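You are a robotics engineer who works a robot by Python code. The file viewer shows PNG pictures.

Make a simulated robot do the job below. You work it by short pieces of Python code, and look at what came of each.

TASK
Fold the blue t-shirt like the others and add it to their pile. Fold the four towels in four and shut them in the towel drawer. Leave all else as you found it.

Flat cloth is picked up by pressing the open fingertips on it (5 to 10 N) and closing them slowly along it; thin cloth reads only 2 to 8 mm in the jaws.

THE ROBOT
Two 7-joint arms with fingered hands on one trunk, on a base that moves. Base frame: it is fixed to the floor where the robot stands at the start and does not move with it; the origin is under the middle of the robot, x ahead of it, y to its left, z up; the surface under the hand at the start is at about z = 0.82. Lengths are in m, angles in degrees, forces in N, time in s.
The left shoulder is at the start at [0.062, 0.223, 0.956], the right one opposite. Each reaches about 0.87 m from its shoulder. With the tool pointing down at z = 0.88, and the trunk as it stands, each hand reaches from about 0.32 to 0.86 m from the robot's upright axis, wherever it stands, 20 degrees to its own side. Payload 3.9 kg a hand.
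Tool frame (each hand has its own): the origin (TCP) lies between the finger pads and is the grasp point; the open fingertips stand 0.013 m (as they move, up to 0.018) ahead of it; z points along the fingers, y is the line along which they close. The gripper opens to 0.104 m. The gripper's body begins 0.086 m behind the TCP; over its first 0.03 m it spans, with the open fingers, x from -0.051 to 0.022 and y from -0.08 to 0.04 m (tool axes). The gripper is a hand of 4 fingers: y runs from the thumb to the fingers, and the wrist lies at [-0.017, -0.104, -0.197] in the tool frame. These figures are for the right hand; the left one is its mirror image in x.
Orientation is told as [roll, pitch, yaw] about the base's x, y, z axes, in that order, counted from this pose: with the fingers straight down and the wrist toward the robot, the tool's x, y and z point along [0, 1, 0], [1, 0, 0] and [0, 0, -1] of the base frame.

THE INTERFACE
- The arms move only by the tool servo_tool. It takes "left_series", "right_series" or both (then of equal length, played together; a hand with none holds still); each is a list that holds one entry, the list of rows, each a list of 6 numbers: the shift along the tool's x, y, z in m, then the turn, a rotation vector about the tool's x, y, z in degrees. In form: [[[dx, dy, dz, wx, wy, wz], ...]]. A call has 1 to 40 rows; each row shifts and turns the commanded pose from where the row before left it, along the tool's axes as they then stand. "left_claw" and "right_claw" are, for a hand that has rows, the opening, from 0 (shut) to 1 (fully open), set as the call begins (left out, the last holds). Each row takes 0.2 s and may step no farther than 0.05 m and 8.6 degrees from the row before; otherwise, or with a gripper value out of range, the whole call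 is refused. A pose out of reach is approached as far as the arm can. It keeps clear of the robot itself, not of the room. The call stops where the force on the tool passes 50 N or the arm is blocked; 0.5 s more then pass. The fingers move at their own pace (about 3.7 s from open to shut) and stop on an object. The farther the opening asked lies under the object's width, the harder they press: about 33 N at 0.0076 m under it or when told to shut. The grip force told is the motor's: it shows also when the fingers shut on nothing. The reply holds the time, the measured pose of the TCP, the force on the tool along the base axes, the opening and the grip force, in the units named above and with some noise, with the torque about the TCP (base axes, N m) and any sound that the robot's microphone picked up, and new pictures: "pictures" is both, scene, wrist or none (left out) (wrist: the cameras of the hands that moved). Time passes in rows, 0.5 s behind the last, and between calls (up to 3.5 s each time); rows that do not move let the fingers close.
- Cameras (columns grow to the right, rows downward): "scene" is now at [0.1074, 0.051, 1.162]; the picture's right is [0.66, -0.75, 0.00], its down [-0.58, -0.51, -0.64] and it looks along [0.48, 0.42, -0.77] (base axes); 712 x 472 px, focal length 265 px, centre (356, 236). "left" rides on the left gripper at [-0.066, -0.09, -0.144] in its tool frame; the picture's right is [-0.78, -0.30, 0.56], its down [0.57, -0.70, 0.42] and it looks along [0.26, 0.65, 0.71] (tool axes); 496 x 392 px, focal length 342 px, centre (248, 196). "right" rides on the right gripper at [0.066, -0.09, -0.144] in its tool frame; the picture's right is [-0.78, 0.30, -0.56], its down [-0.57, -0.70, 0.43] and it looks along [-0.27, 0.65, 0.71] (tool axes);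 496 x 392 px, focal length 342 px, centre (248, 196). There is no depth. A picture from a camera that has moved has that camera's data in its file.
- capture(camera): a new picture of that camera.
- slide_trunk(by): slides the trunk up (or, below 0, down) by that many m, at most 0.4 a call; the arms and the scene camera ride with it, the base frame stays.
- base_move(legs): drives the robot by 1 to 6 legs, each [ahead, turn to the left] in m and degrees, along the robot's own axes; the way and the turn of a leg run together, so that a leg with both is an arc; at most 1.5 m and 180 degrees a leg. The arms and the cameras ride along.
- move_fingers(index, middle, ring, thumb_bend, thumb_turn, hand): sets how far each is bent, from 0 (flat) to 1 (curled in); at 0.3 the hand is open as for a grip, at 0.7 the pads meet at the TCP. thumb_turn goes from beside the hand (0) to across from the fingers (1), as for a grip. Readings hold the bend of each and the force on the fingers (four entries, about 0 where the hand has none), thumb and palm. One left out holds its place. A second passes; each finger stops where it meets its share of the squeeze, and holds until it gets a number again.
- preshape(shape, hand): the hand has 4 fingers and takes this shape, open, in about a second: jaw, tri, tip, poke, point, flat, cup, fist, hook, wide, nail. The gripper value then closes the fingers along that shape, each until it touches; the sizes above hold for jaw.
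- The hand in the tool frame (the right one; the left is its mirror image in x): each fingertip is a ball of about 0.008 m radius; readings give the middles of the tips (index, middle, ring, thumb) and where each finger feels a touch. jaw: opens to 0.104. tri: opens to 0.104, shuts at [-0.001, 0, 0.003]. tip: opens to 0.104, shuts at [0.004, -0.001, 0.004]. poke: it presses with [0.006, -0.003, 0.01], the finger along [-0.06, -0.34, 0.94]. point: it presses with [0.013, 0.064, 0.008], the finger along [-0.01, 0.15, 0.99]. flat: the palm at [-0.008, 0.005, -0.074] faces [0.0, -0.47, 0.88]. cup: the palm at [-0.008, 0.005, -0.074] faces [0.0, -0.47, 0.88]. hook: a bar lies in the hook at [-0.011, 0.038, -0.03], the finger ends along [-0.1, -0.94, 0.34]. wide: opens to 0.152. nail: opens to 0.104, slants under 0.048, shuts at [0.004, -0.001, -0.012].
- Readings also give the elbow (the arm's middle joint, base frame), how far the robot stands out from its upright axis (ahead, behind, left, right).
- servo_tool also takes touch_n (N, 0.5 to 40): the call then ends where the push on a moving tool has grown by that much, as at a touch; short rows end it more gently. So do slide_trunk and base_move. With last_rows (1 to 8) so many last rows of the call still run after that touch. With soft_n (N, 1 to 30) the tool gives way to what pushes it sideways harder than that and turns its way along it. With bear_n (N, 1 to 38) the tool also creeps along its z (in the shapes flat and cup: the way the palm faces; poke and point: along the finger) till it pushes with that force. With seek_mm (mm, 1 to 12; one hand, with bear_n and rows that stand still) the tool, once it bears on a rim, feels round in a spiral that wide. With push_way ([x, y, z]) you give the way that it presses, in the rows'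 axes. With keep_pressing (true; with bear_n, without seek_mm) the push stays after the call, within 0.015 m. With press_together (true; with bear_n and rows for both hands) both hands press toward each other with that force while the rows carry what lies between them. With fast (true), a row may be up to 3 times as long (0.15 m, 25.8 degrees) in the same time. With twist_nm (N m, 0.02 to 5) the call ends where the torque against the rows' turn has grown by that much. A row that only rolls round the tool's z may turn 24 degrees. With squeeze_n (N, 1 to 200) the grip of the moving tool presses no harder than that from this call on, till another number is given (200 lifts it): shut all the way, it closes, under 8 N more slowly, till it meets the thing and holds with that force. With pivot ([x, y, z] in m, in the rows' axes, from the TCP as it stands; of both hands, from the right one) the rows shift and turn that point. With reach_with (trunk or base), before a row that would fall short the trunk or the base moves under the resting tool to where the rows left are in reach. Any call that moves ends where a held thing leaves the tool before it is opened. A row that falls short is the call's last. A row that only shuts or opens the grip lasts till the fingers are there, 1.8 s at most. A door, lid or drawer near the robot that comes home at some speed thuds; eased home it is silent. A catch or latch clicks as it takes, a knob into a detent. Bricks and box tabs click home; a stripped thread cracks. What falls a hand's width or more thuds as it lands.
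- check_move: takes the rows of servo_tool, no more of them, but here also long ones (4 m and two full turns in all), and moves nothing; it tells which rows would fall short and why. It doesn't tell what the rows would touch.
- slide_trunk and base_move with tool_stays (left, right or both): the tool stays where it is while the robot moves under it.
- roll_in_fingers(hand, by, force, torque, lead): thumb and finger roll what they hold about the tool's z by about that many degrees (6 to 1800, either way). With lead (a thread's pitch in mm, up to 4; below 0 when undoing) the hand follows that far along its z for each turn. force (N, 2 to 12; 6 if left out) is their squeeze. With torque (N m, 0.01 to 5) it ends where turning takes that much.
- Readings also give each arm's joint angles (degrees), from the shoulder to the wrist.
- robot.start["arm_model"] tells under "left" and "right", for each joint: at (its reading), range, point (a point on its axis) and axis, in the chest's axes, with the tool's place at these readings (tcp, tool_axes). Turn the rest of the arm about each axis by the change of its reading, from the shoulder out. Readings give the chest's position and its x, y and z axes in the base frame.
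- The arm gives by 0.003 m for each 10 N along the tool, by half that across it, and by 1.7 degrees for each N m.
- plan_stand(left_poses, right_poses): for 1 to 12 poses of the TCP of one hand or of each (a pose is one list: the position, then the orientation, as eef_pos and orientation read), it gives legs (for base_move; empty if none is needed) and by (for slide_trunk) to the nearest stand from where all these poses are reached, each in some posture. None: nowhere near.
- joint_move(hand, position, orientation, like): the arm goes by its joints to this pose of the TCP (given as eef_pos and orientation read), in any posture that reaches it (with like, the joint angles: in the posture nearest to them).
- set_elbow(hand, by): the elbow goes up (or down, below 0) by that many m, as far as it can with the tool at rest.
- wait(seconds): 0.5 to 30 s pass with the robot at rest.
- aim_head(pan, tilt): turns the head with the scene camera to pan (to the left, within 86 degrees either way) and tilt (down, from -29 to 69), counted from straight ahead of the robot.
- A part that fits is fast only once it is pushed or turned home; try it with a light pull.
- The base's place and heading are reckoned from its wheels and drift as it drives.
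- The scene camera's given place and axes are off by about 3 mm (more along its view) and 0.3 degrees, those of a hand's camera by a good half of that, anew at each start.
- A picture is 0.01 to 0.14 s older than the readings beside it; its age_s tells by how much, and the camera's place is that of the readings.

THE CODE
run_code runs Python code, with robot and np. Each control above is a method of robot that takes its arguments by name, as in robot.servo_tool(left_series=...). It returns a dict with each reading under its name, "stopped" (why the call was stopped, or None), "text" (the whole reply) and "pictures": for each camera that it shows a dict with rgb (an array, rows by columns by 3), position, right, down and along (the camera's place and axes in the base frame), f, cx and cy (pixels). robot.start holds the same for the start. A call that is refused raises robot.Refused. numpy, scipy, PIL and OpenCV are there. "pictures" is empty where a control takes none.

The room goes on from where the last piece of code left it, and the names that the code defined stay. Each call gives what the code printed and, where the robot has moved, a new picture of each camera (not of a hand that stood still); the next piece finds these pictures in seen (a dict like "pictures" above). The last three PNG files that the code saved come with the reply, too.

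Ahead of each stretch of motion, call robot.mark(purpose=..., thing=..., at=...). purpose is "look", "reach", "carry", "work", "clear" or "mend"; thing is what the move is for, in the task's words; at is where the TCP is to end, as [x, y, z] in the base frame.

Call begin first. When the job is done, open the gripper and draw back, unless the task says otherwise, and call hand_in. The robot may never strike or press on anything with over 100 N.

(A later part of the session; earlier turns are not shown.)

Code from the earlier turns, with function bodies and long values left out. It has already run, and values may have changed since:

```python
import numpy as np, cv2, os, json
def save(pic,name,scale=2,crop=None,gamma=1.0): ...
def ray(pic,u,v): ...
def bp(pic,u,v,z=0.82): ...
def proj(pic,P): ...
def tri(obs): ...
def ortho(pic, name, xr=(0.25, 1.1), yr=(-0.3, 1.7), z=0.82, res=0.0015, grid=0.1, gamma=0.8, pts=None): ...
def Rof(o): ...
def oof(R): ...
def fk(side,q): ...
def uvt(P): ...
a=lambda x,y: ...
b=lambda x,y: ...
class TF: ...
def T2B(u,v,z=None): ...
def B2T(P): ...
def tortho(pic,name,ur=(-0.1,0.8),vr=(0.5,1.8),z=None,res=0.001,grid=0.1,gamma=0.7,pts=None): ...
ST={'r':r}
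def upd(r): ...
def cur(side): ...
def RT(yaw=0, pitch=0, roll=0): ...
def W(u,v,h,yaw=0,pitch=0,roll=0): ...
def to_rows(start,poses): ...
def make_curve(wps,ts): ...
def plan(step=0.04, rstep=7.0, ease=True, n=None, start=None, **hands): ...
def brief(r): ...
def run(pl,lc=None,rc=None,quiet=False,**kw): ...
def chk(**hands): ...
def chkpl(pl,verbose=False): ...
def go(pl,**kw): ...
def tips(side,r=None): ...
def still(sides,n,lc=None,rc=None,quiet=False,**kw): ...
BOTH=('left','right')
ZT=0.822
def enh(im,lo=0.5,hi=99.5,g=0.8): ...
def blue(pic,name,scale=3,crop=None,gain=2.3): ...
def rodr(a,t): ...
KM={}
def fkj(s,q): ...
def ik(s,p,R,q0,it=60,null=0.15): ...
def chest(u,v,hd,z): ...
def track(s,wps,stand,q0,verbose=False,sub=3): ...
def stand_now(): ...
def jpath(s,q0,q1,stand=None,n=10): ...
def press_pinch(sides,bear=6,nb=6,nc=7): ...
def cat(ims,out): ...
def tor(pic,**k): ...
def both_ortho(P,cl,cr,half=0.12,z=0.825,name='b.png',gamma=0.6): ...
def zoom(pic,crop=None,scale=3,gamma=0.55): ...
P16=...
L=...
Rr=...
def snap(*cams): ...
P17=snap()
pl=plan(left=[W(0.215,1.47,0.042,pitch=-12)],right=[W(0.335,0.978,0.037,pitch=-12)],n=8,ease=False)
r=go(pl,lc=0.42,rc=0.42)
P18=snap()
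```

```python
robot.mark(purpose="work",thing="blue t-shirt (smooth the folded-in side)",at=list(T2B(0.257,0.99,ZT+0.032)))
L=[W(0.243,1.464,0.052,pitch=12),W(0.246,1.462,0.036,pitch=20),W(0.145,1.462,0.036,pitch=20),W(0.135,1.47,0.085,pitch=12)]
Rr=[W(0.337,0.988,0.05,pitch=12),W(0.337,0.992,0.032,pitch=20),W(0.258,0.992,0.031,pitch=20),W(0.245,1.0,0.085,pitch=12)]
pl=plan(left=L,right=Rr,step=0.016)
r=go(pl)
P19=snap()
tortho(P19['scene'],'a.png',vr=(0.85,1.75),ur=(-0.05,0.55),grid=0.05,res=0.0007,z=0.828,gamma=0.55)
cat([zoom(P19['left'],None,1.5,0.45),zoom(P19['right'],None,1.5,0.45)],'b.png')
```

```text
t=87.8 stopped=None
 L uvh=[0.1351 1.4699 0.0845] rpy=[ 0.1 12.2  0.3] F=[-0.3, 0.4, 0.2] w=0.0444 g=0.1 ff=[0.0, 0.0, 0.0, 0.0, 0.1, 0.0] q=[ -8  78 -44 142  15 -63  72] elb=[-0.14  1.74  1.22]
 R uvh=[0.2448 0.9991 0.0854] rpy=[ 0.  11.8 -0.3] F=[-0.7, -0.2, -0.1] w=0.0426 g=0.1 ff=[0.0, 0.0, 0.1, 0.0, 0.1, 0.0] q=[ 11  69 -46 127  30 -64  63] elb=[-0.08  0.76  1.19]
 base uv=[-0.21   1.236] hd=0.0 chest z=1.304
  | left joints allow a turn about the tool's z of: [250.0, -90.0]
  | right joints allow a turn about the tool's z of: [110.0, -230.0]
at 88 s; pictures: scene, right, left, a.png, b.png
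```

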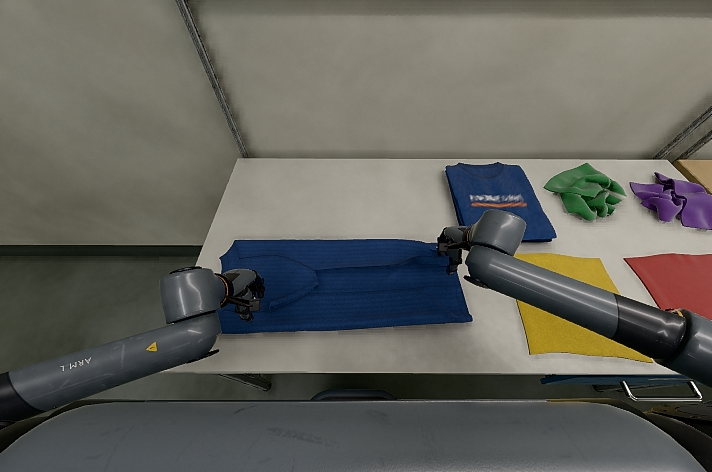

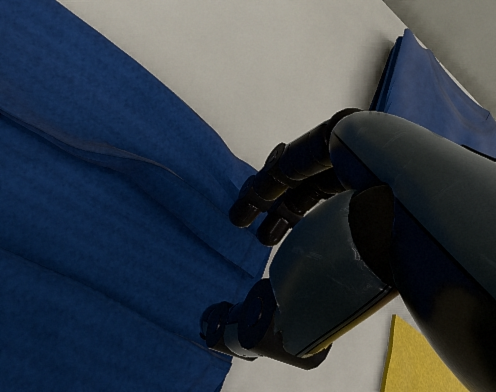

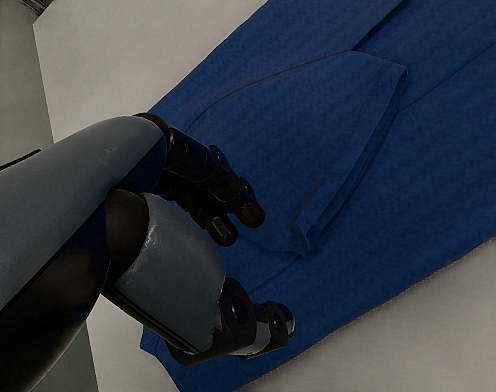

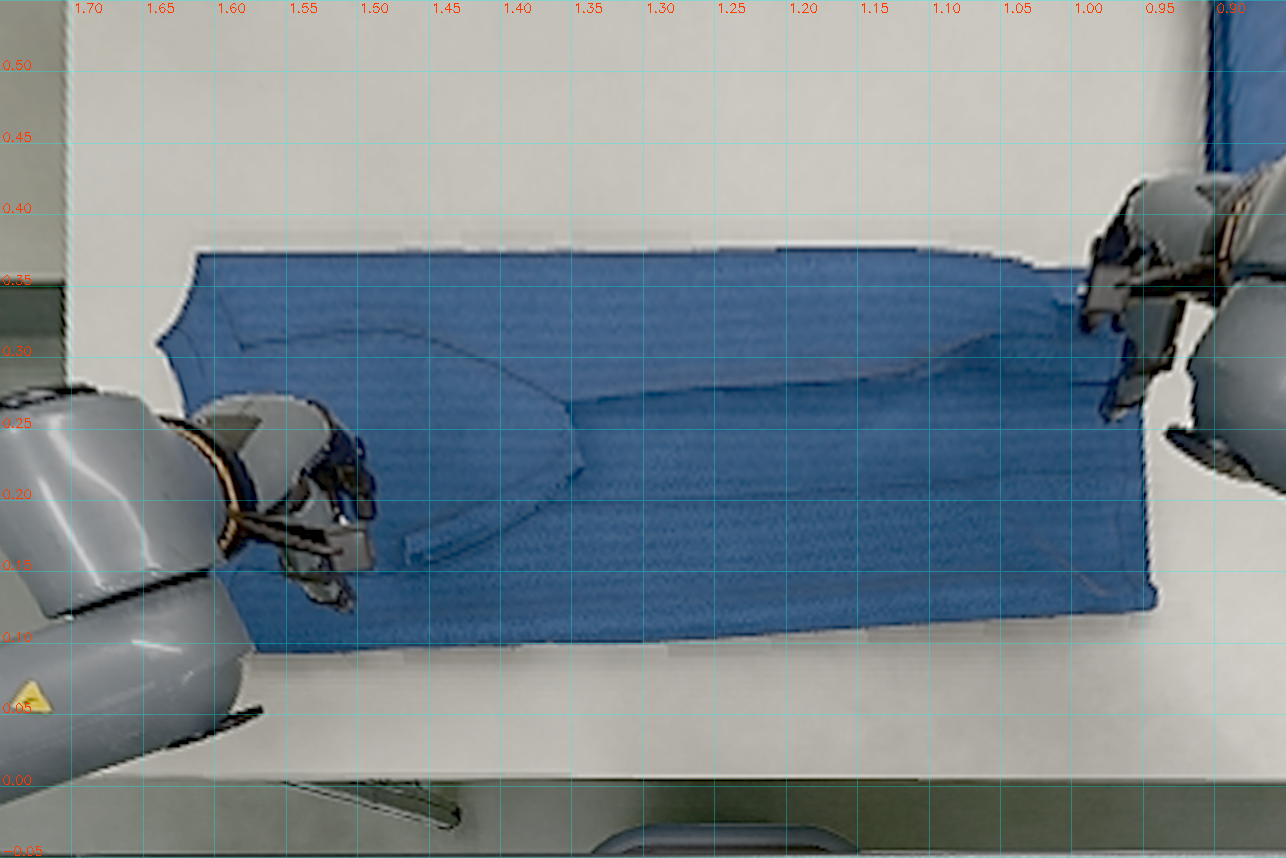

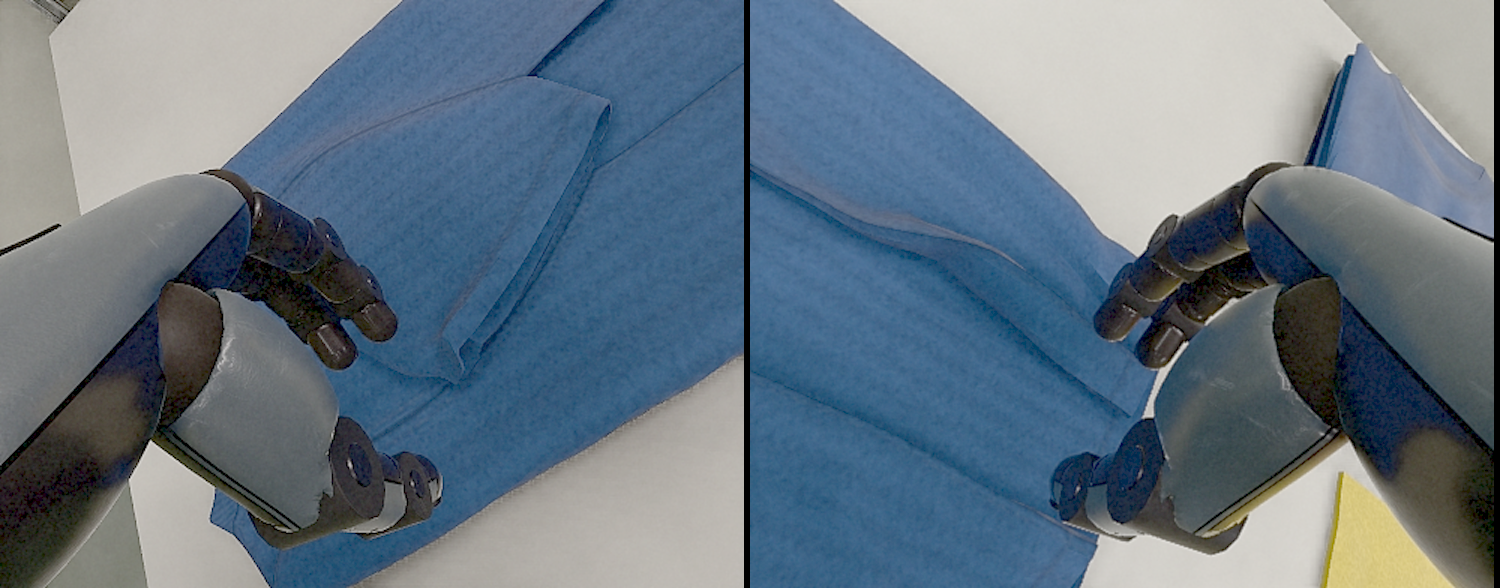

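```python
def segdist(a,b,c,d):
    t=np.linspace(0,1,9)[:,None];A=a+(b-a)*t;C=c+(d-c)*t
    return np.linalg.norm(A[:,None]-C[None],axis=2).min()
def caps(s,q):
    p,R,J,pt=fkj(s,q);sg=1 if s=='right' else -1
    return [(pt[1],pt[3],0.055),(pt[3],pt[5],0.045),(pt[5],p+R@np.array([-0.015*sg,-0.02,-0.09]),0.045),(p+R@np.array([-0.012*sg,0,-0.09]),p+R@np.array([-0.012*sg,0,0]),0.04),(p+R@np.array([0.066*sg,-0.09,-0.144]),p+R@np.array([0,-0.07,-0.15]),0.02)]
def chestdist(cs):
    m=1
    for i,(a,b,rad) in enumerate(cs):
        t=np.linspace(0.4 if i==0 else 0,1,7)[:,None];A=a+(b-a)*t
        d=np.maximum(np.abs(A-[0,0,-0.13])-[0.09,0.12,0.17],0);m=min(m,np.linalg.norm(d,axis=1).min()-0.04-rad)
    return m
QN=np.array([30,53,-51,95,28,-52,54.])
def evalpose(Lp,Rp,stand,q0=None,verbose=False):
    cp,cR=chest(*stand);Q={};err=0;mg=99
    for s,w in (('left',Lp),('right',Rp)):
        if w is None: continue
        q=np.radians(q0[s] if q0 else QN)
        p,R=cR.T@(w[0]-cp),cR.T@w[1]
        p0,R0_,_,_=fkj(s,q);cv=make_curve([(p0,R0_),(p,R)],[0,1])
        for t in (0.33,0.66): q,e,pt=ik(s,*cv(t),q,it=20)
        q,e,pt=ik(s,p,R,q);Q[s]=q;err=max(err,e)
        mg=min(mg,np.degrees(np.minimum(q-KM[s]['lo'],KM[s]['hi']-q)).min())
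    C={s:caps(s,Q[s]) for s in Q}
    dc=min(chestdist(C[s]) for s in C)
    da=min(segdist(a[0],a[1],b[0],b[1])-a[2]-b[2] for a in C['left'] for b in C['right']) if len(C)==2 else 1
    out=dict(err=err,mg=mg,dc=dc,da=da,q={s:np.round(np.degrees(Q[s])) for s in Q})
    if verbose: print(stand,'err %.3f mg %.0f chest %.3f arms %.3f'%(err,mg,dc,da),{s:out['q'][s].astype(int).tolist() for s in Q})
    return out
def fold_poses(cfg,v,h,tilt):
    if cfg=='A': return W(0.118,v,h,-90,tilt),W(0.348,v,h,90,-tilt)
    if cfg=='B': return W(0.348,v,h,-90,tilt),W(0.118,v,h,90,-tilt)
    if cfg=='C': return W(0.348,v,h,-90,tilt),W(0.118,v,h,-90,tilt)
for cfg in 'ABC':
  for nm,(v,h,t) in dict(start=(1.5625,0.01,0),mid=(1.29,0.22,10),end=(1.06,0.035,25)).items():
    print(cfg,nm)
    for z in (1.2,):
      for hd in (-45,-30,-15,0,15,30):
        o=evalpose(*fold_poses(cfg,v,h,t),(-0.21,1.236,hd,z))
        if o['err']<0.002: print('   hd',hd,'z',z,'mg %.0f chest %.3f arms %.3f'%(o['mg'],o['dc'],o['da']),{s:o['q'][s].astype(int).tolist() for s in BOTH})
```

```text
A start
   hd 15 z 1.2 mg 24 chest 0.034 arms 0.125 {'left': [33, 83, -54, 120, 113, -58, -76], 'right': [70, 5, -67, 49, 83, -48, -27]}
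   hd 30 z 1.2 mg 35 chest 0.073 arms 0.125 {'left': [48, 60, -62, 109, 106, -68, -73], 'right': [58, 33, -66, 77, 73, -46, -9]}
A mid
   hd 15 z 1.2 mg 6 chest 0.092 arms 0.125 {'left': [67, 49, -52, 138, 94, -77, -5], 'right': [54, 67, -42, 113, 104, -58, -25]}
   hd 30 z 1.2 mg 18 chest 0.071 arms 0.125 {'left': [77, 32, -59, 126, 96, -77, -13], 'right': [20, 90, -13, 123, 113, -51, -27]}
A end
   hd -15 z 1.2 mg 27 chest 0.066 arms 0.096 {'left': [63, 28, -80, 117, 59, -77, 26], 'right': [49, 28, -37, 62, 111, -80, -83]}
   hd 0 z 1.2 mg 34 chest 0.042 arms 0.109 {'left': [71, 11, -83, 104, 64, -75, 18], 'right': [29, 46, -24, 81, 113, -76, -78]}
   hd 15 z 1.2 mg 17 chest 0.017 arms 0.110 {'left': [79, -6, -86, 91, 71, -71, 9], 'right': [4, 55, -1, 93, 115, -76, -77]}
   hd 30 z 1.2 mg 1 chest -0.011 arms 0.089 {'left': [89, -22, -87, 79, 81, -66, -2], 'right': [20, 104, -80, 94, 18, 59, 36]}
B start
   hd -15 z 1.2 mg 1 chest -0.012 arms 0.124 {'left': [5, 78, -15, 88, 115, -71, -82], 'right': [71, -22, -88, 69, 65, -44, 2]}
   hd 0 z 1.2 mg 18 chest 0.013 arms 0.116 {'left': [39, 64, -43, 78, 111, -74, -81], 'right': [60, -5, -82, 83, 50, -51, 11]}
   hd 15 z 1.2 mg 35 chest 0.039 arms 0.100 {'left': [59, 40, -55, 58, 107, -79, -85], 'right': [54, 12, -78, 97, 41, -55, 21]}
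B mid
   hd -45 z 1.2 mg 10 chest 0.036 arms 0.062 {'left': [76, 137, -82, 132, 128, -58, -42], 'right': [77, 6, -63, 111, 95, -62, -22]}
   hd -30 z 1.2 mg 21 chest 0.060 arms 0.113 {'left': [33, 110, -29, 123, 123, -59, -33], 'right': [71, 22, -62, 123, 89, -60, -11]}
   hd -15 z 1.2 mg 9 chest 0.082 arms 0.125 {'left': [55, 76, -41, 115, 104, -76, -25], 'right': [64, 39, -58, 135, 83, -58, -1]}
   hd 0 z 1.2 mg 0 chest 0.019 arms 0.125 {'left': [70, 51, -52, 100, 99, -80, -28], 'right': [20, 7, -31, 144, 54, -106, -11]}
B end
   hd -45 z 1.2 mg 35 chest 0.063 arms 0.125 {'left': [42, 71, -55, 109, 75, -68, 1], 'right': [47, 28, -59, 96, 113, -73, -76]}
   hd -30 z 1.2 mg 34 chest 0.087 arms 0.125 {'left': [57, 47, -64, 94, 73, -73, -4], 'right': [35, 46, -50, 110, 113, -66, -73]}
   hd -15 z 1.2 mg 22 chest 0.060 arms 0.125 {'left': [68, 23, -69, 75, 74, -74, -13], 'right': [14, 61, -33, 122, 115, -62, -73]}
   hd 0 z 1.2 mg 16 chest 0.016 arms 0.125 {'left': [79, -7, -71, 42, 80, -72, -29], 'right': [38, 96, -91, 121, -10, 40, 45]}
C start
C mid
   hd -45 z 1.2 mg 6 chest -0.021 arms -0.022 {'left': [76, 137, -82, 132, 128, -58, -42], 'right': [146, -8, -77, 91, 124, -88, 166]}
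   hd -30 z 1.2 mg 0 chest -0.004 arms 0.028 {'left': [33, 110, -29, 123, 123, -59, -33], 'right': [146, 2, -86, 99, 132, -83, 172]}
   hd -15 z 1.2 mg 0 chest 0.009 arms 0.058 {'left': [55, 76, -41, 115, 104, -76, -25], 'right': [152, 11, -98, 107, 144, -75, 172]}
   hd 0 z 1.2 mg 0 chest 0.020 arms 0.058 {'left': [70, 51, -52, 100, 99, -80, -28], 'right': [159, 18, -110, 117, 154, -68, 172]}
   hd 15 z 1.2 mg 0 chest 0.029 arms 0.056 {'left': [81, 27, -57, 81, 98, -81, -36], 'right': [165, 24, -122, 127, 163, -63, 172]}
C end
   hd -45 z 1.2 mg 17 chest 0.058 arms 0.058 {'left': [42, 71, -55, 109, 75, -68, 1], 'right': [66, 22, -84, 117, 59, -98, 152]}
   hd -30 z 1.2 mg 11 chest 0.076 arms 0.058 {'left': [57, 47, -64, 94, 73, -73, -4], 'right': [53, 37, -76, 128, 54, -104, 158]}
   hd -15 z 1.2 mg 2 chest 0.060 arms 0.058 {'left': [68, 23, -69, 75, 74, -74, -13], 'right': [29, 47, -60, 138, 44, -113, 157]}
at 88 s; pictures: none, as the robot has not moved
```

```python
def seqeval(poses,stands,q0=None,verbose=True):
    res=[]
    for (Lp,Rp),st in zip(poses,stands):
        o=evalpose(Lp,Rp,st,q0,verbose);q0=o['q'];res.append(o)
    return res
def fp(v,h,t,yl=-90,yr=90): return W(0.348,v,h,yl,t),W(0.118,v,h,yr,-t)
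for u0,z in ((-0.21,1.304),(-0.27,1.2)):
    print('---',u0,z)
    seqeval([fp(1.5625,0.01,0),fp(1.45,0.13,3),fp(1.36,0.2,6),fp(1.36,0.2,6),fp(1.36,0.2,6),fp(1.29,0.22,10),fp(1.17,0.14,18),fp(1.06,0.035,25),fp(0.97,0.035,-20),(W(0.335,1.0,0.02,-90),W(0.15,1.0,0.02,-50))],
        [(u0,1.236,h,z) for h in (12,12,12,-8,-28,-28,-28,-28,-28,-28)])
print('--- static')
for u0,z,hd in ((-0.25,1.15,-5),(-0.21,1.2,-5),(-0.25,1.15,0)):
    seqeval([fp(1.5625,0.01,0),fp(1.42,0.15,3),fp(1.29,0.22,10),fp(1.17,0.14,18),fp(1.06,0.035,25),fp(0.97,0.035,-20)],[(u0,1.236,hd,z)]*6)
```

```text
--- -0.21 1.304
(-0.21, 1.236, 12, 1.304) err 0.000 mg 27 chest 0.022 arms 0.099 {'left': [54, 28, -50, 36, 100, -77, -99], 'right': [49, 4, -86, 79, 38, -41, 16]}
(-0.21, 1.236, 12, 1.304) err 0.000 mg 24 chest 0.068 arms 0.125 {'left': [53, 40, -52, 79, 95, -74, -64], 'right': [47, 32, -78, 120, 38, -53, 21]}
(-0.21, 1.236, 12, 1.304) err 0.000 mg 3 chest 0.077 arms 0.125 {'left': [62, 36, -55, 87, 92, -75, -47], 'right': [44, 54, -70, 141, 46, -52, 18]}
(-0.21, 1.236, -8, 1.304) err 0.000 mg 17 chest 0.069 arms 0.125 {'left': [43, 68, -44, 108, 98, -67, -41], 'right': [57, 31, -75, 127, 58, -53, 6]}
(-0.21, 1.236, -28, 1.304) err 0.000 mg 25 chest 0.040 arms 0.125 {'left': [10, 109, -28, 119, 126, -44, -54], 'right': [66, 10, -79, 112, 70, -53, -8]}
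(-0.21, 1.236, -28, 1.304) err 0.000 mg 21 chest 0.061 arms 0.125 {'left': [20, 94, -27, 123, 103, -57, -30], 'right': [62, 24, -73, 122, 78, -52, -16]}
(-0.21, 1.236, -28, 1.304) err 0.000 mg 24 chest 0.082 arms 0.125 {'left': [38, 62, -49, 111, 73, -69, -13], 'right': [47, 42, -69, 120, 97, -49, -51]}
(-0.21, 1.236, -28, 1.304) err 0.000 mg 47 chest 0.072 arms 0.125 {'left': [49, 34, -64, 79, 63, -67, -11], 'right': [28, 40, -53, 97, 109, -66, -85]}
(-0.21, 1.236, -28, 1.304) err 0.000 mg 31 chest 0.068 arms 0.125 {'left': [35, 33, -50, 79, 84, -31, -43], 'right': [43, 48, -72, 113, 67, -68, -48]}
(-0.21, 1.236, -28, 1.304) err 0.000 mg 29 chest 0.028 arms 0.088 {'left': [41, 35, -59, 82, 65, -43, -18], 'right': [3, 16, -57, 104, -25, -86, 82]}
--- -0.27 1.2
(-0.27, 1.236, 12, 1.2) err 0.010 mg 9 chest 0.038 arms 0.051 {'left': [72, 19, -39, 11, 91, -87, -104], 'right': [59, 10, -76, 87, 52, -50, 11]}
(-0.27, 1.236, 12, 1.2) err 0.000 mg 11 chest 0.021 arms 0.022 {'left': [98, -12, 114, 39, -61, -98, -110], 'right': [57, 36, -65, 121, 59, -60, 15]}
(-0.27, 1.236, 12, 1.2) err 0.000 mg 1 chest 0.001 arms 0.028 {'left': [108, -22, 113, 43, -60, -99, -100], 'right': [53, 55, -51, 138, 73, -60, 11]}
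(-0.27, 1.236, -8, 1.2) err 0.000 mg 10 chest 0.012 arms -0.016 {'left': [110, -13, 120, 72, -71, -103, -115], 'right': [67, 30, -61, 121, 78, -61, 0]}
(-0.27, 1.236, -28, 1.2) err 0.000 mg 12 chest 0.038 arms -0.016 {'left': [109, 5, 120, 88, -81, -103, -130], 'right': [78, 7, -65, 103, 87, -61, -13]}
(-0.27, 1.236, -28, 1.2) err 0.000 mg 16 chest 0.020 arms -0.005 {'left': [114, -5, 121, 89, -82, -99, -119], 'right': [72, 19, -59, 111, 93, -62, -19]}
(-0.27, 1.236, -28, 1.2) err 0.000 mg 3 chest 0.003 arms 0.079 {'left': [110, -20, 125, 80, -77, -86, -102], 'right': [53, 35, -55, 114, 102, -62, -44]}
(-0.27, 1.236, -28, 1.2) err 0.000 mg 0 chest 0.005 arms 0.125 {'left': [97, -23, 123, 53, -83, -71, -78], 'right': [39, 39, -48, 99, 113, -70, -74]}
(-0.27, 1.236, -28, 1.2) err 0.000 mg 2 chest 0.010 arms 0.110 {'left': [90, -21, 119, 62, -29, -79, -104], 'right': [56, 46, -67, 111, 81, -76, -46]}
(-0.27, 1.236, -28, 1.2) err 0.000 mg 0 chest 0.004 arms 0.042 {'left': [98, -23, 127, 61, -55, -70, -96], 'right': [32, 24, -65, 111, 2, -103, 93]}
--- static
(-0.25, 1.236, -5, 1.15) err 0.000 mg 15 chest 0.012 arms 0.099 {'left': [40, 68, -39, 75, 114, -79, -80], 'right': [73, -8, -79, 78, 65, -50, 5]}
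(-0.25, 1.236, -5, 1.15) err 0.000 mg 27 chest 0.061 arms 0.124 {'left': [54, 68, -39, 95, 110, -81, -50], 'right': [73, 23, -65, 117, 73, -61, 10]}
(-0.25, 1.236, -5, 1.15) err 0.000 mg 9 chest 0.093 arms 0.125 {'left': [74, 54, -49, 93, 103, -85, -31], 'right': [63, 49, -46, 135, 92, -62, 0]}
(-0.25, 1.236, -5, 1.15) err 0.000 mg 4 chest 0.073 arms 0.125 {'left': [80, 34, -63, 81, 92, -80, -24], 'right': [31, 70, -30, 140, 108, -54, -33]}
(-0.25, 1.236, -5, 1.15) err 0.000 mg 18 chest 0.027 arms 0.125 {'left': [85, 0, -72, 40, 88, -74, -31], 'right': [0, 62, -11, 126, 116, -67, -67]}
(-0.25, 1.236, -5, 1.15) err 0.000 mg 7 chest 0.039 arms 0.125 {'left': [67, 8, -54, 55, 96, -46, -48], 'right': [18, 78, -28, 137, 86, -77, -39]}
(-0.21, 1.236, -5, 1.2) err 0.000 mg 13 chest 0.004 arms 0.118 {'left': [29, 69, -35, 83, 111, -73, -80], 'right': [63, -10, -83, 79, 53, -50, 8]}
(-0.21, 1.236, -5, 1.2) err 0.000 mg 22 chest 0.057 arms 0.125 {'left': [42, 71, -35, 105, 106, -75, -49], 'right': [64, 21, -70, 122, 60, -63, 14]}
(-0.21, 1.236, -5, 1.2) err 0.000 mg 1 chest 0.093 arms 0.125 {'left': [63, 57, -46, 105, 98, -81, -26], 'right': [54, 49, -51, 143, 79, -61, 3]}
(-0.21, 1.236, -5, 1.2) err 0.000 mg 0 chest 0.020 arms 0.125 {'left': [72, 36, -63, 92, 85, -77, -18], 'right': [-3, 7, -13, 144, 66, -108, -42]}
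(-0.21, 1.236, -5, 1.2) err 0.000 mg 16 chest 0.035 arms 0.125 {'left': [77, 6, -74, 56, 81, -71, -21], 'right': [-13, 47, -6, 128, 102, -76, -70]}
(-0.21, 1.236, -5, 1.2) err 0.000 mg 3 chest 0.039 arms 0.125 {'left': [59, 10, -58, 64, 90, -41, -44], 'right': [2, 73, -24, 141, 73, -77, -41]}
(-0.25, 1.236, 0, 1.15) err 0.000 mg 20 chest 0.019 arms 0.096 {'left': [49, 61, -46, 70, 112, -80, -80], 'right': [67, -3, -76, 83, 58, -54, 7]}
(-0.25, 1.236, 0, 1.15) err 0.000 mg 23 chest 0.066 arms 0.122 {'left': [62, 61, -46, 90, 109, -81, -51], 'right': [66, 26, -61, 121, 69, -66, 12]}
(-0.25, 1.236, 0, 1.15) err 0.000 mg 5 chest 0.087 arms 0.125 {'left': [79, 47, -53, 87, 103, -84, -33], 'right': [55, 52, -39, 139, 89, -66, 2]}
(-0.25, 1.236, 0, 1.15) err 0.000 mg 0 chest 0.061 arms 0.125 {'left': [85, 25, -65, 73, 94, -79, -27], 'right': [10, 51, -9, 144, 95, -74, -29]}
(-0.25, 1.236, 0, 1.15) err 0.013 mg 5 chest -0.005 arms 0.118 {'left': [92, -18, -70, 12, 92, -74, -44], 'right': [-12, 51, 3, 129, 108, -76, -64]}
(-0.25, 1.236, 0, 1.15) err 0.000 mg 0 chest 0.001 arms 0.125 {'left': [88, -18, -28, 2, 98, -56, -78], 'right': [2, 82, -13, 140, 87, -76, -40]}
at 88 s; pictures: none, as the robot has not moved
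```

```python
robot.mark(purpose="reach",thing="blue t-shirt (shoulders)",at=list(T2B(0.112,1.56,ZT+0.012)))
r=upd(robot.base_move(legs=[[0,10]]));brief(r)
L=[W(0.22,1.56,0.11,-25,5),W(0.31,1.565,0.09,-62,0),W(0.345,1.562,0.05,-90,0)]
Rr=[W(0.20,1.22,0.11,25,5),W(0.15,1.42,0.09,62,0),W(0.114,1.562,0.05,90,0)]
pl=plan(left=L,right=Rr,step=0.045,rstep=8)
chkpl(pl,True)
```

```text
t=89.5 stopped=None
 L uvh=[0.0903 1.5257 0.0851] rpy=[ 0.1 12.3 10.2] F=[0.3, -0.1, 0.3] w=0.0444 g=0.0 ff=[0.0, 0.1, 0.0, 0.1, 0.0, 0.1] q=[ -8  78 -44 142  15 -63  72] elb=[-0.23  1.74  1.22]
 R uvh=[0.2789 1.0808 0.0849] rpy=[ 0.1 11.9  9.7] F=[-0.3, -0.4, -0.2] w=0.0426 g=0.1 ff=[0.0, 0.0, 0.1, 0.1, 0.0, 0.0] q=[ 11  69 -46 127  30 -64  63] elb=[0.01 0.79 1.19]
 base uv=[-0.208  1.237] hd=9.8 chest z=1.304
every row is in reach
at 89 s; pictures: scene, right, left
```

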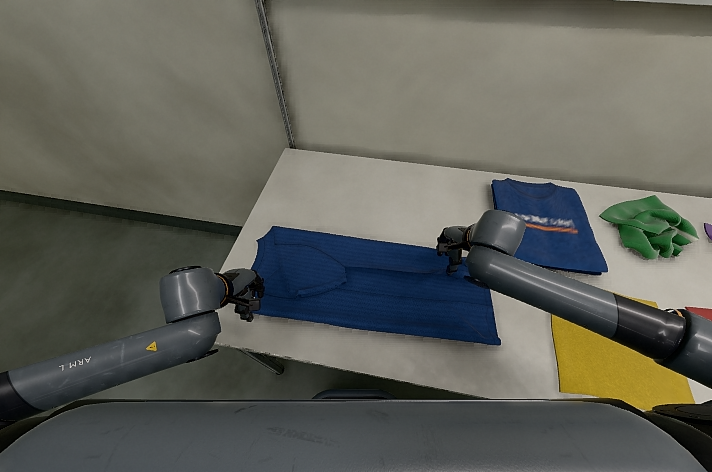

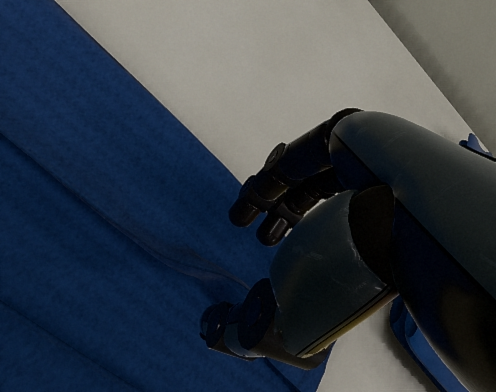

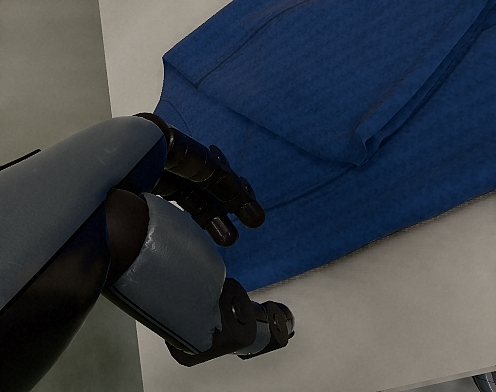

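```python
P20=dict(seen)
r=go(pl,lc=0.58,rc=0.58)
P21=snap()
tortho(P20['scene'],'a.png',vr=(0.85,1.75),ur=(-0.05,0.55),grid=0.05,res=0.0007,z=0.828,gamma=0.55)
both_ortho(P21,(0.32,1.55),(0.14,1.58),z=0.83,name='b.png',gamma=0.45)
```

```text
t=92.9 stopped=None
 L uvh=[0.3448 1.5624 0.0499] rpy=[ -0.1  -0.1 -89.9] F=[-0.3, -0.2, 0.2] w=0.0585 g=0.0 ff=[0.0, 0.1, 0.0, 0.0, 0.0, 0.0] q=[ 50  42 -52  58 104 -75 -89] elb=[0.03 1.65 1.19]
 R uvh=[0.1139 1.5629 0.0496] rpy=[-0.3  0.1 90.3] F=[-0.7, -0.6, 0.8] w=0.0597 g=0.0 ff=[0.0, 0.0, 0.0, 0.0, 0.0, 0.1] q=[ 50   4 -83  85  39 -47  16] elb=[0.12 1.11 1.12]
 base uv=[-0.208  1.237] hd=9.8 chest z=1.304
  | left joints allow a turn about the tool's z of: [20.0, -90.0]
  | right joints allow a turn about the tool's z of: [50.0, -60.0]
at 93 s; pictures: scene, right, left, a.png, b.png
```

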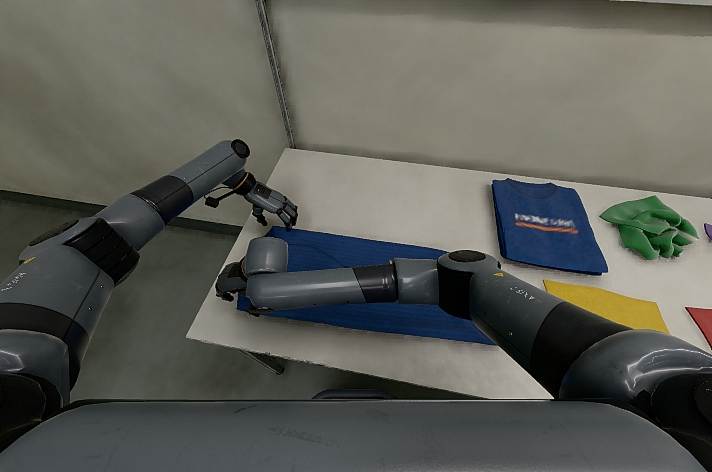

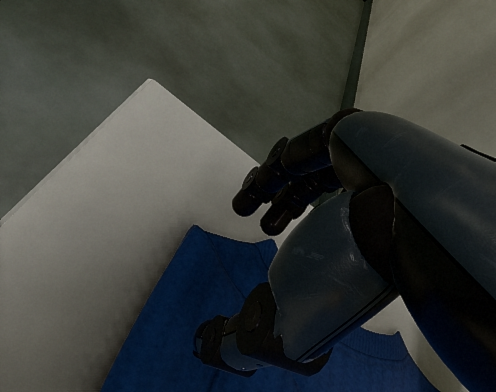

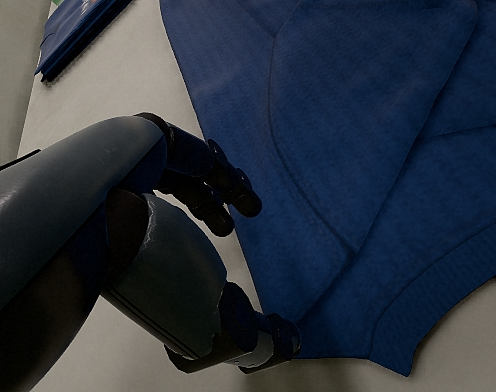

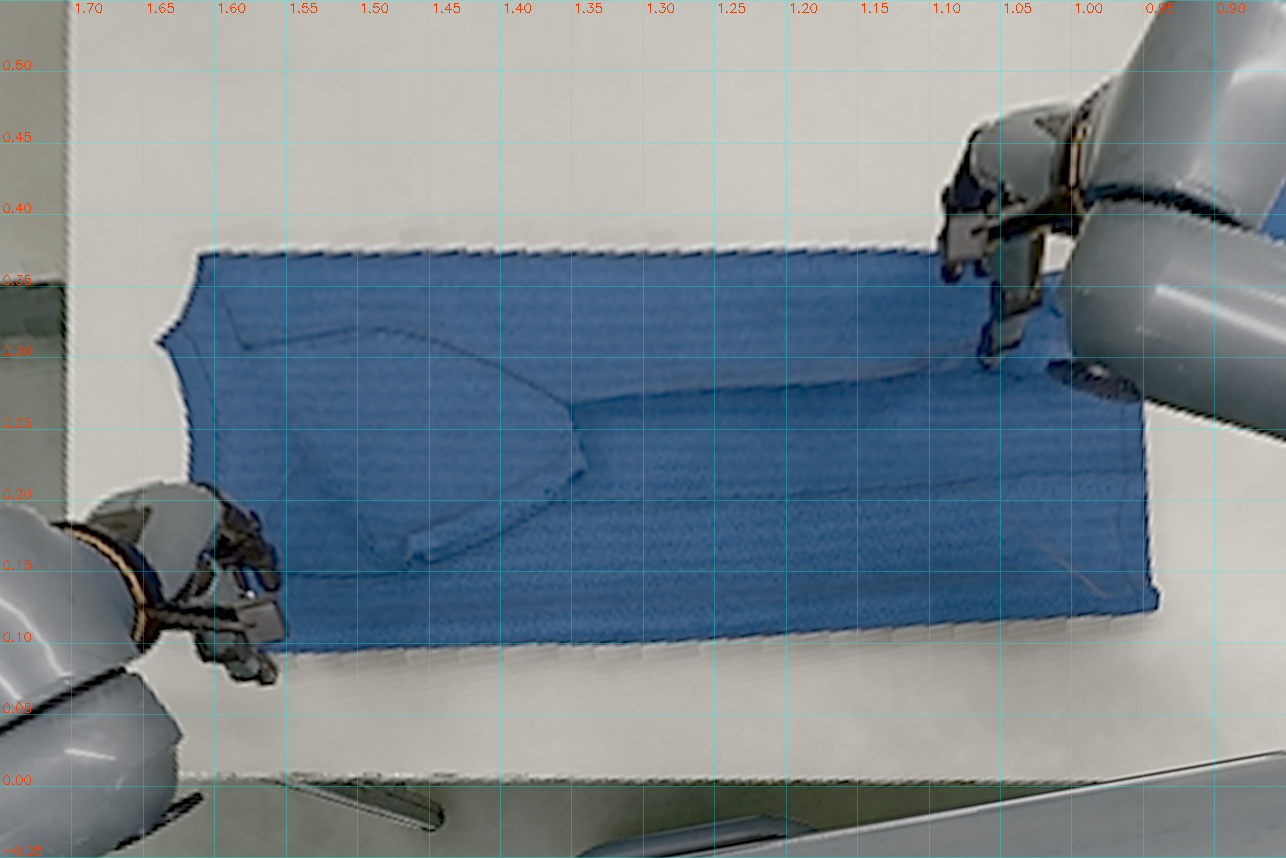

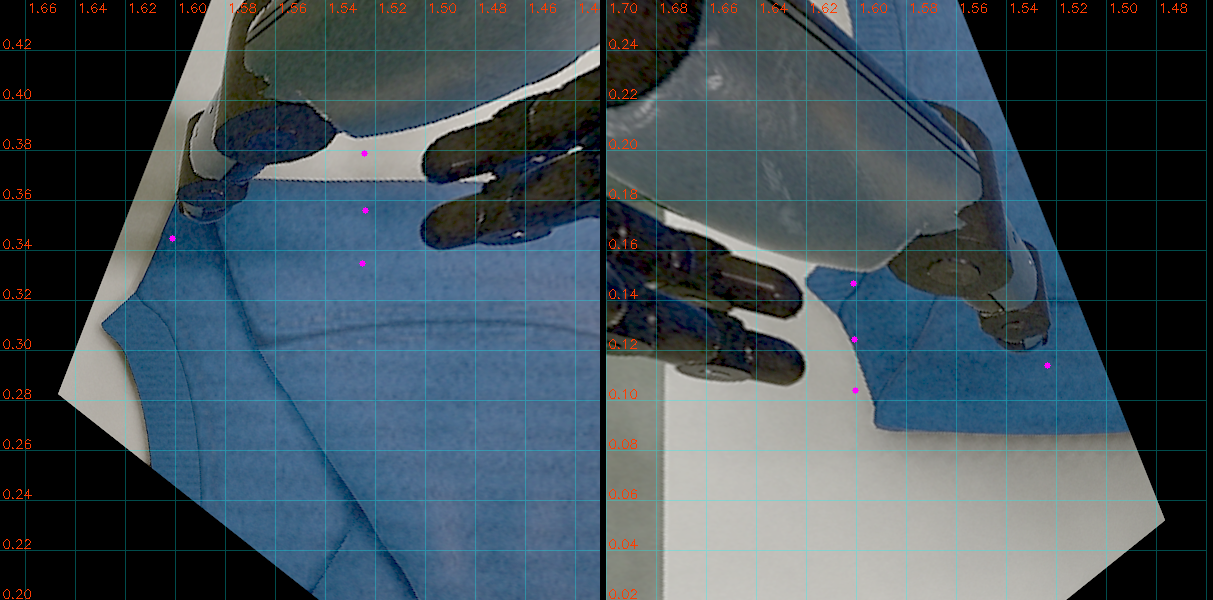

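```python
pl=plan(left=[W(0.349,1.551,0.03,-90),W(0.349,1.551,0.019,-90)],right=[W(0.111,1.547,0.03,90),W(0.111,1.546,0.019,90)],step=0.014)
r=go(pl,quiet=True)
r=press_pinch(BOTH,bear=7,nb=6,nc=8)
print(r['left_fingertips'],r['right_fingertips'])
P22=snap()
tortho(P22['scene'],'a.png',vr=(0.85,1.75),ur=(-0.05,0.55),grid=0.05,res=0.0007,z=0.828,gamma=0.55)
cat([zoom(P22['left'],(170,170,430,392),2.8,0.45),zoom(P22['right'],(70,170,330,392),2.8,0.45)],'b.png')
```

```text
t=95.7 stopped=None
 L uvh=[0.3492 1.5504 0.0125] rpy=[  0.3  -0.3 -90.3] F=[-0.4, -0.1, 4.9] w=0.0597 g=0.0 ff=[0.0, 0.0, 0.0, 0.2, 0.0, 0.1] q=[ 50  34 -52  47 103 -74 -95] elb=[0.05 1.62 1.17]
 R uvh=[0.1101 1.5466 0.0091] rpy=[ 0.2  0.  89.8] F=[-0.4, -0.7, 6.5] w=0.0600 g=0.0 ff=[0.0, 0.0, 0.1, 0.0, 0.0, 0.1] q=[ 46   5 -86  82  36 -43  15] elb=[0.11 1.1  1.1 ]
 base uv=[-0.208  1.237] hd=9.8 chest z=1.304
  | left joints allow a turn about the tool's z of: [10.0, -100.0]
  | right joints allow a turn about the tool's z of: [40.0, -60.0]
left [[0.339  1.5134 0.831 ]
 [0.3603 1.5117 0.8303]
 [0.3829 1.5121 0.835 ]
 [0.3495 1.5893 0.8306]]
right [[0.1005 1.5843 0.8265]
 [0.1209 1.5844 0.8269]
 [0.1434 1.5845 0.8311]
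 [0.1107 1.5072 0.8278]]
t=100.3 stopped=None
 L uvh=[0.3489 1.5497 0.0123] rpy=[  0.2  -0.1 -90.2] F=[-0.9, -1.3, 7.1] w=0.0000 g=33.2 ff=[0.1, 0.0, 0.0, 0.0, 0.0, 0.1] q=[ 50  34 -52  47 102 -74 -94] elb=[0.04 1.62 1.17]
 R uvh=[0.1093 1.5464 0.0106] rpy=[ 0.1 -0.1 89.8] F=[0.1, -0.2, 7.0] w=0.0000 g=33.2 ff=[0.0, 0.1, 0.1, 0.0, 0.0, 0.0] q=[ 46   5 -86  82  36 -43  15] elb=[0.11 1.1  1.1 ]
 base uv=[-0.208  1.237] hd=9.8 chest z=1.304
  | left joints allow a turn about the tool's z of: [10.0, -100.0]
  | right joints allow a turn about the tool's z of: [40.0, -60.0]
[[-0.0074, 0.0055, 0.0051], [0.0112, 0.0066, 0.0032], [0.0289, 0.0003, 0.0], [0.0004, -0.0089, 0.0028]] [[0.0069, 0.0016, 0.0042], [-0.0106, 0.0041, 0.0053], [-0.0304, 0.003, 0.0015], [-0.002, -0.0158, 0.0028]]
at 100 s; pictures: scene, right, left, a.png, b.png
```

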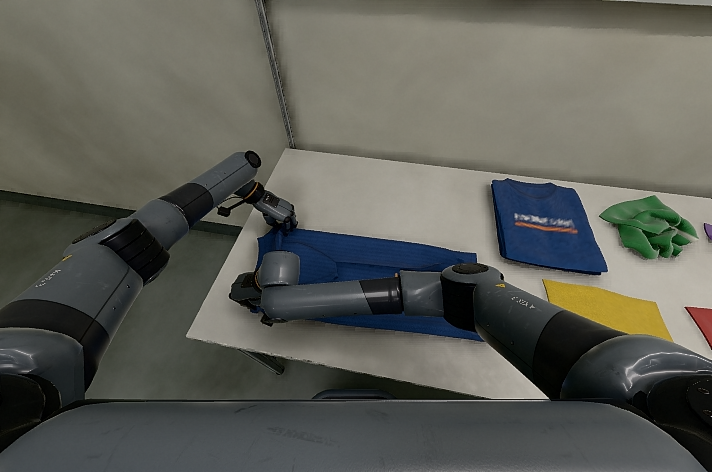

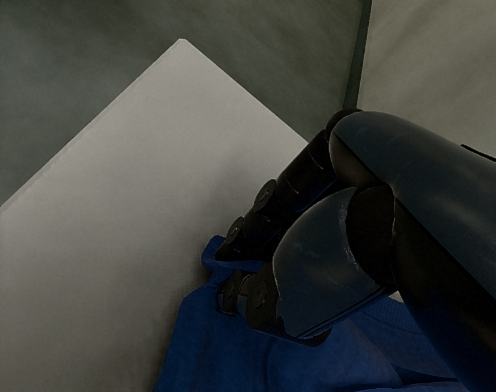

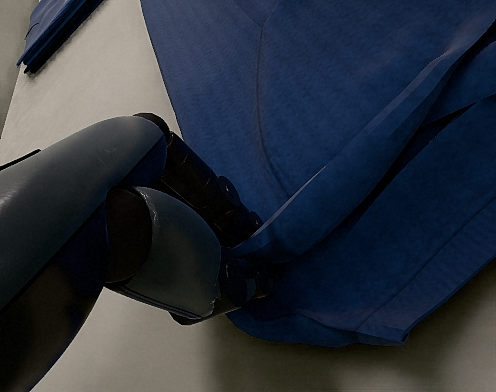

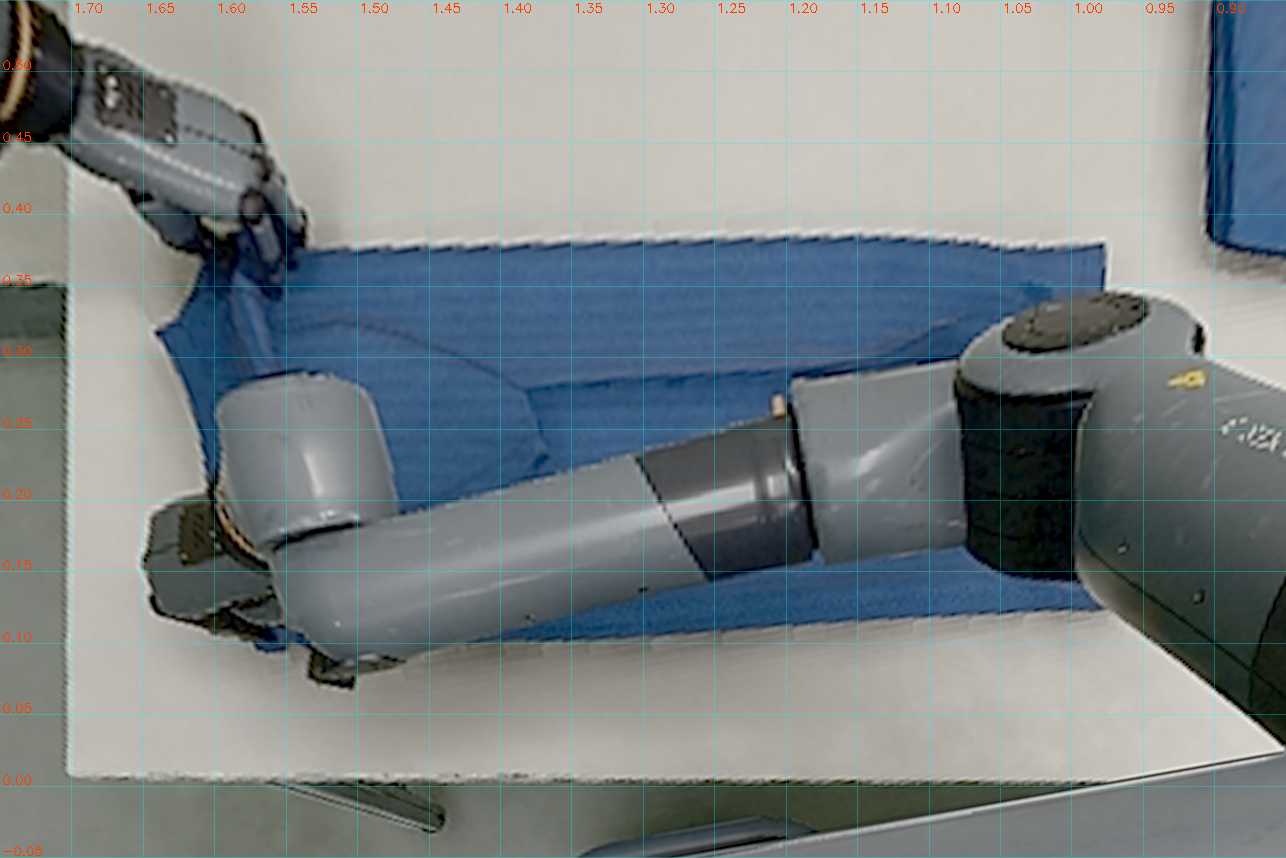

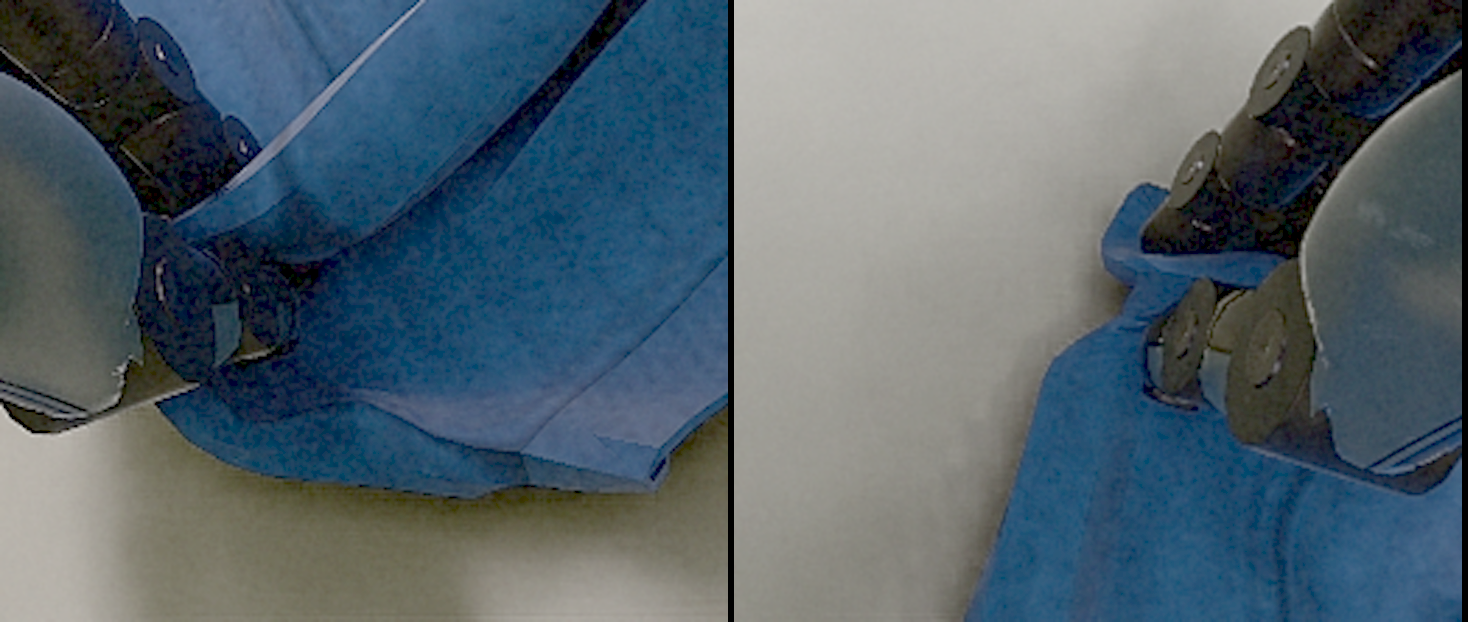

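```python
robot.mark(purpose="work",thing="blue t-shirt (fold collar over to the hem)",at=list(T2B(0.126,1.06,ZT+0.04)))
L=[W(0.349,1.525,0.06,-90,0),W(0.351,1.46,0.135,-90,3),W(0.354,1.385,0.19,-90,6)]
Rr=[W(0.110,1.522,0.06,90,0),W(0.112,1.458,0.135,90,-3),W(0.115,1.385,0.19,90,-6)]
pl=plan(left=L,right=Rr,step=0.025)
r=go(pl)
print(r['left_fingertips'],r['right_fingertips'])
```

```text
t=103.3 stopped=None
 L uvh=[0.3546 1.3862 0.1864] rpy=[ -0.2   6.2 -90. ] F=[-0.5, 0.2, -0.5] w=0.0000 g=33.1 ff=[0.0, 0.1, 0.0, 0.1, 0.0, 0.0] q=[ 60  40 -55  87  94 -74 -50] elb=[0.06 1.63 1.22]
 R uvh=[0.1167 1.3847 0.1862] rpy=[ 0.1 -5.9 90. ] F=[-0.4, -0.2, 0.1] w=0.0000 g=32.8 ff=[0.0, 0.0, 0.1, 0.0, 0.0, 0.0] q=[ 44  45 -72 136  44 -54  17] elb=[0.13 0.91 1.17]
 base uv=[-0.208  1.237] hd=9.8 chest z=1.304
  | left joints allow a turn about the tool's z of: [130.0, -120.0]
  | right joints allow a turn about the tool's z of: [90.0, -210.0]
[[-0.0067, 0.0047, 0.0051], [0.0112, 0.0083, 0.0048], [0.0289, 0.0003, 0.0], [0.0019, -0.007, 0.0023]] [[0.0069, 0.0016, 0.0042], [-0.0106, 0.0041, 0.0053], [-0.0287, 0.0015, 0.0017], [-0.0029, -0.015, 0.0034]]
at 103 s; pictures: scene, right, left
```

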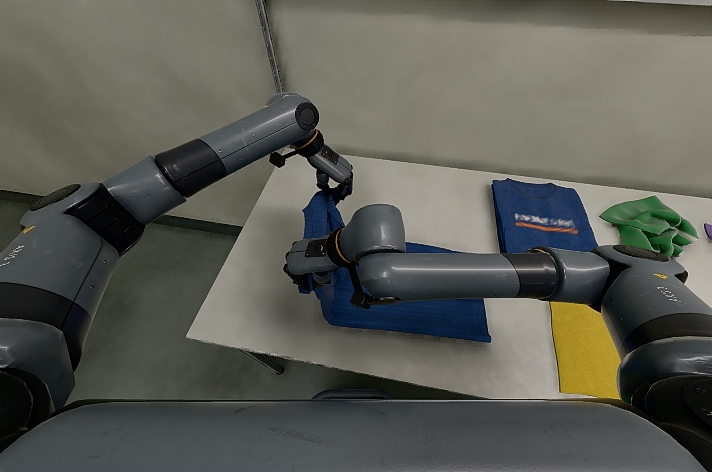

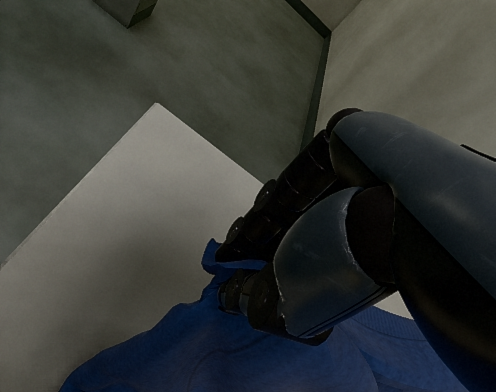

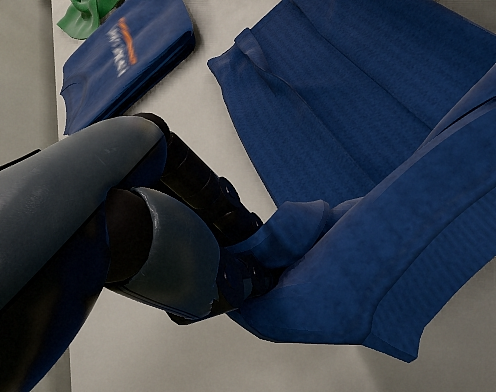

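```python
qn=lambda:{s:np.array(ST['r'][s+'_joint angles']) for s in BOTH}
st=stand_now()
res=seqeval([(cur('left'),cur('right'))]*3+[fp(1.29,0.21,12),fp(1.17,0.15,22),fp(1.06,0.04,35),fp(0.96,0.035,-10)],[(st[0],st[1],h,st[3]) for h in (0,-12,-26,-26,-26,-26,-26)],qn())
if max(o['err'] for o in res)<0.002:
    r=upd(robot.base_move(legs=[[0,-36]],tool_stays='both'));brief(r)
```

```text
(np.float64(-0.2083918960860406), np.float64(1.238509177818497), 0, np.float64(1.3043)) err 0.000 mg 16 chest 0.072 arms 0.132 {'left': [51, 57, -50, 98, 96, -71, -47], 'right': [51, 34, -74, 128, 50, -54, 11]}
(np.float64(-0.2083918960860406), np.float64(1.238509177818497), -12, np.float64(1.3043)) err 0.000 mg 24 chest 0.055 arms 0.132 {'left': [37, 76, -42, 109, 102, -64, -46], 'right': [57, 21, -77, 120, 57, -54, 4]}
(np.float64(-0.2083918960860406), np.float64(1.238509177818497), -26, np.float64(1.3043)) err 0.000 mg 28 chest 0.035 arms 0.132 {'left': [13, 104, -31, 116, 123, -47, -56], 'right': [63, 7, -80, 109, 66, -53, -6]}
(np.float64(-0.2083918960860406), np.float64(1.238509177818497), -26, np.float64(1.3043)) err 0.000 mg 21 chest 0.064 arms 0.125 {'left': [27, 88, -34, 122, 97, -60, -27], 'right': [58, 27, -73, 123, 77, -51, -17]}
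(np.float64(-0.2083918960860406), np.float64(1.238509177818497), -26, np.float64(1.3043)) err 0.000 mg 23 chest 0.086 arms 0.125 {'left': [45, 59, -54, 108, 73, -73, -11], 'right': [43, 45, -64, 121, 102, -49, -55]}
(np.float64(-0.2083918960860406), np.float64(1.238509177818497), -26, np.float64(1.3043)) err 0.000 mg 40 chest 0.062 arms 0.125 {'left': [58, 25, -71, 68, 66, -74, -11], 'right': [21, 36, -42, 91, 114, -75, -92]}
(np.float64(-0.2083918960860406), np.float64(1.238509177818497), -26, np.float64(1.3043)) err 0.000 mg 32 chest 0.063 arms 0.125 {'left': [44, 29, -58, 74, 74, -36, -29], 'right': [32, 50, -58, 112, 76, -69, -61]}
t=110.1 stopped=None
 L uvh=[0.3482 1.4091 0.1864] rpy=[  0.2   6.3 -87.5] F=[-0.5, -0.2, 0.0] w=0.0000 g=32.9 ff=[0.0, 0.0, 0.0, 0.0, 0.0, 0.0] q=[ 17 105 -36 117 124 -46 -56] elb=[0.09 1.66 1.37]
 R uvh=[0.1102 1.3978 0.1858] rpy=[ 0.2 -6.1 92. ] F=[-0.3, 0.2, -0.2] w=0.0000 g=32.9 ff=[0.0, 0.0, 0.0, 0.1, 0.0, 0.0] q=[ 63   7 -80 110  66 -53  -5] elb=[0.03 0.94 1.17]
 base uv=[-0.209  1.238] hd=-23.9 chest z=1.304
at 110 s; pictures: scene, right, left
```

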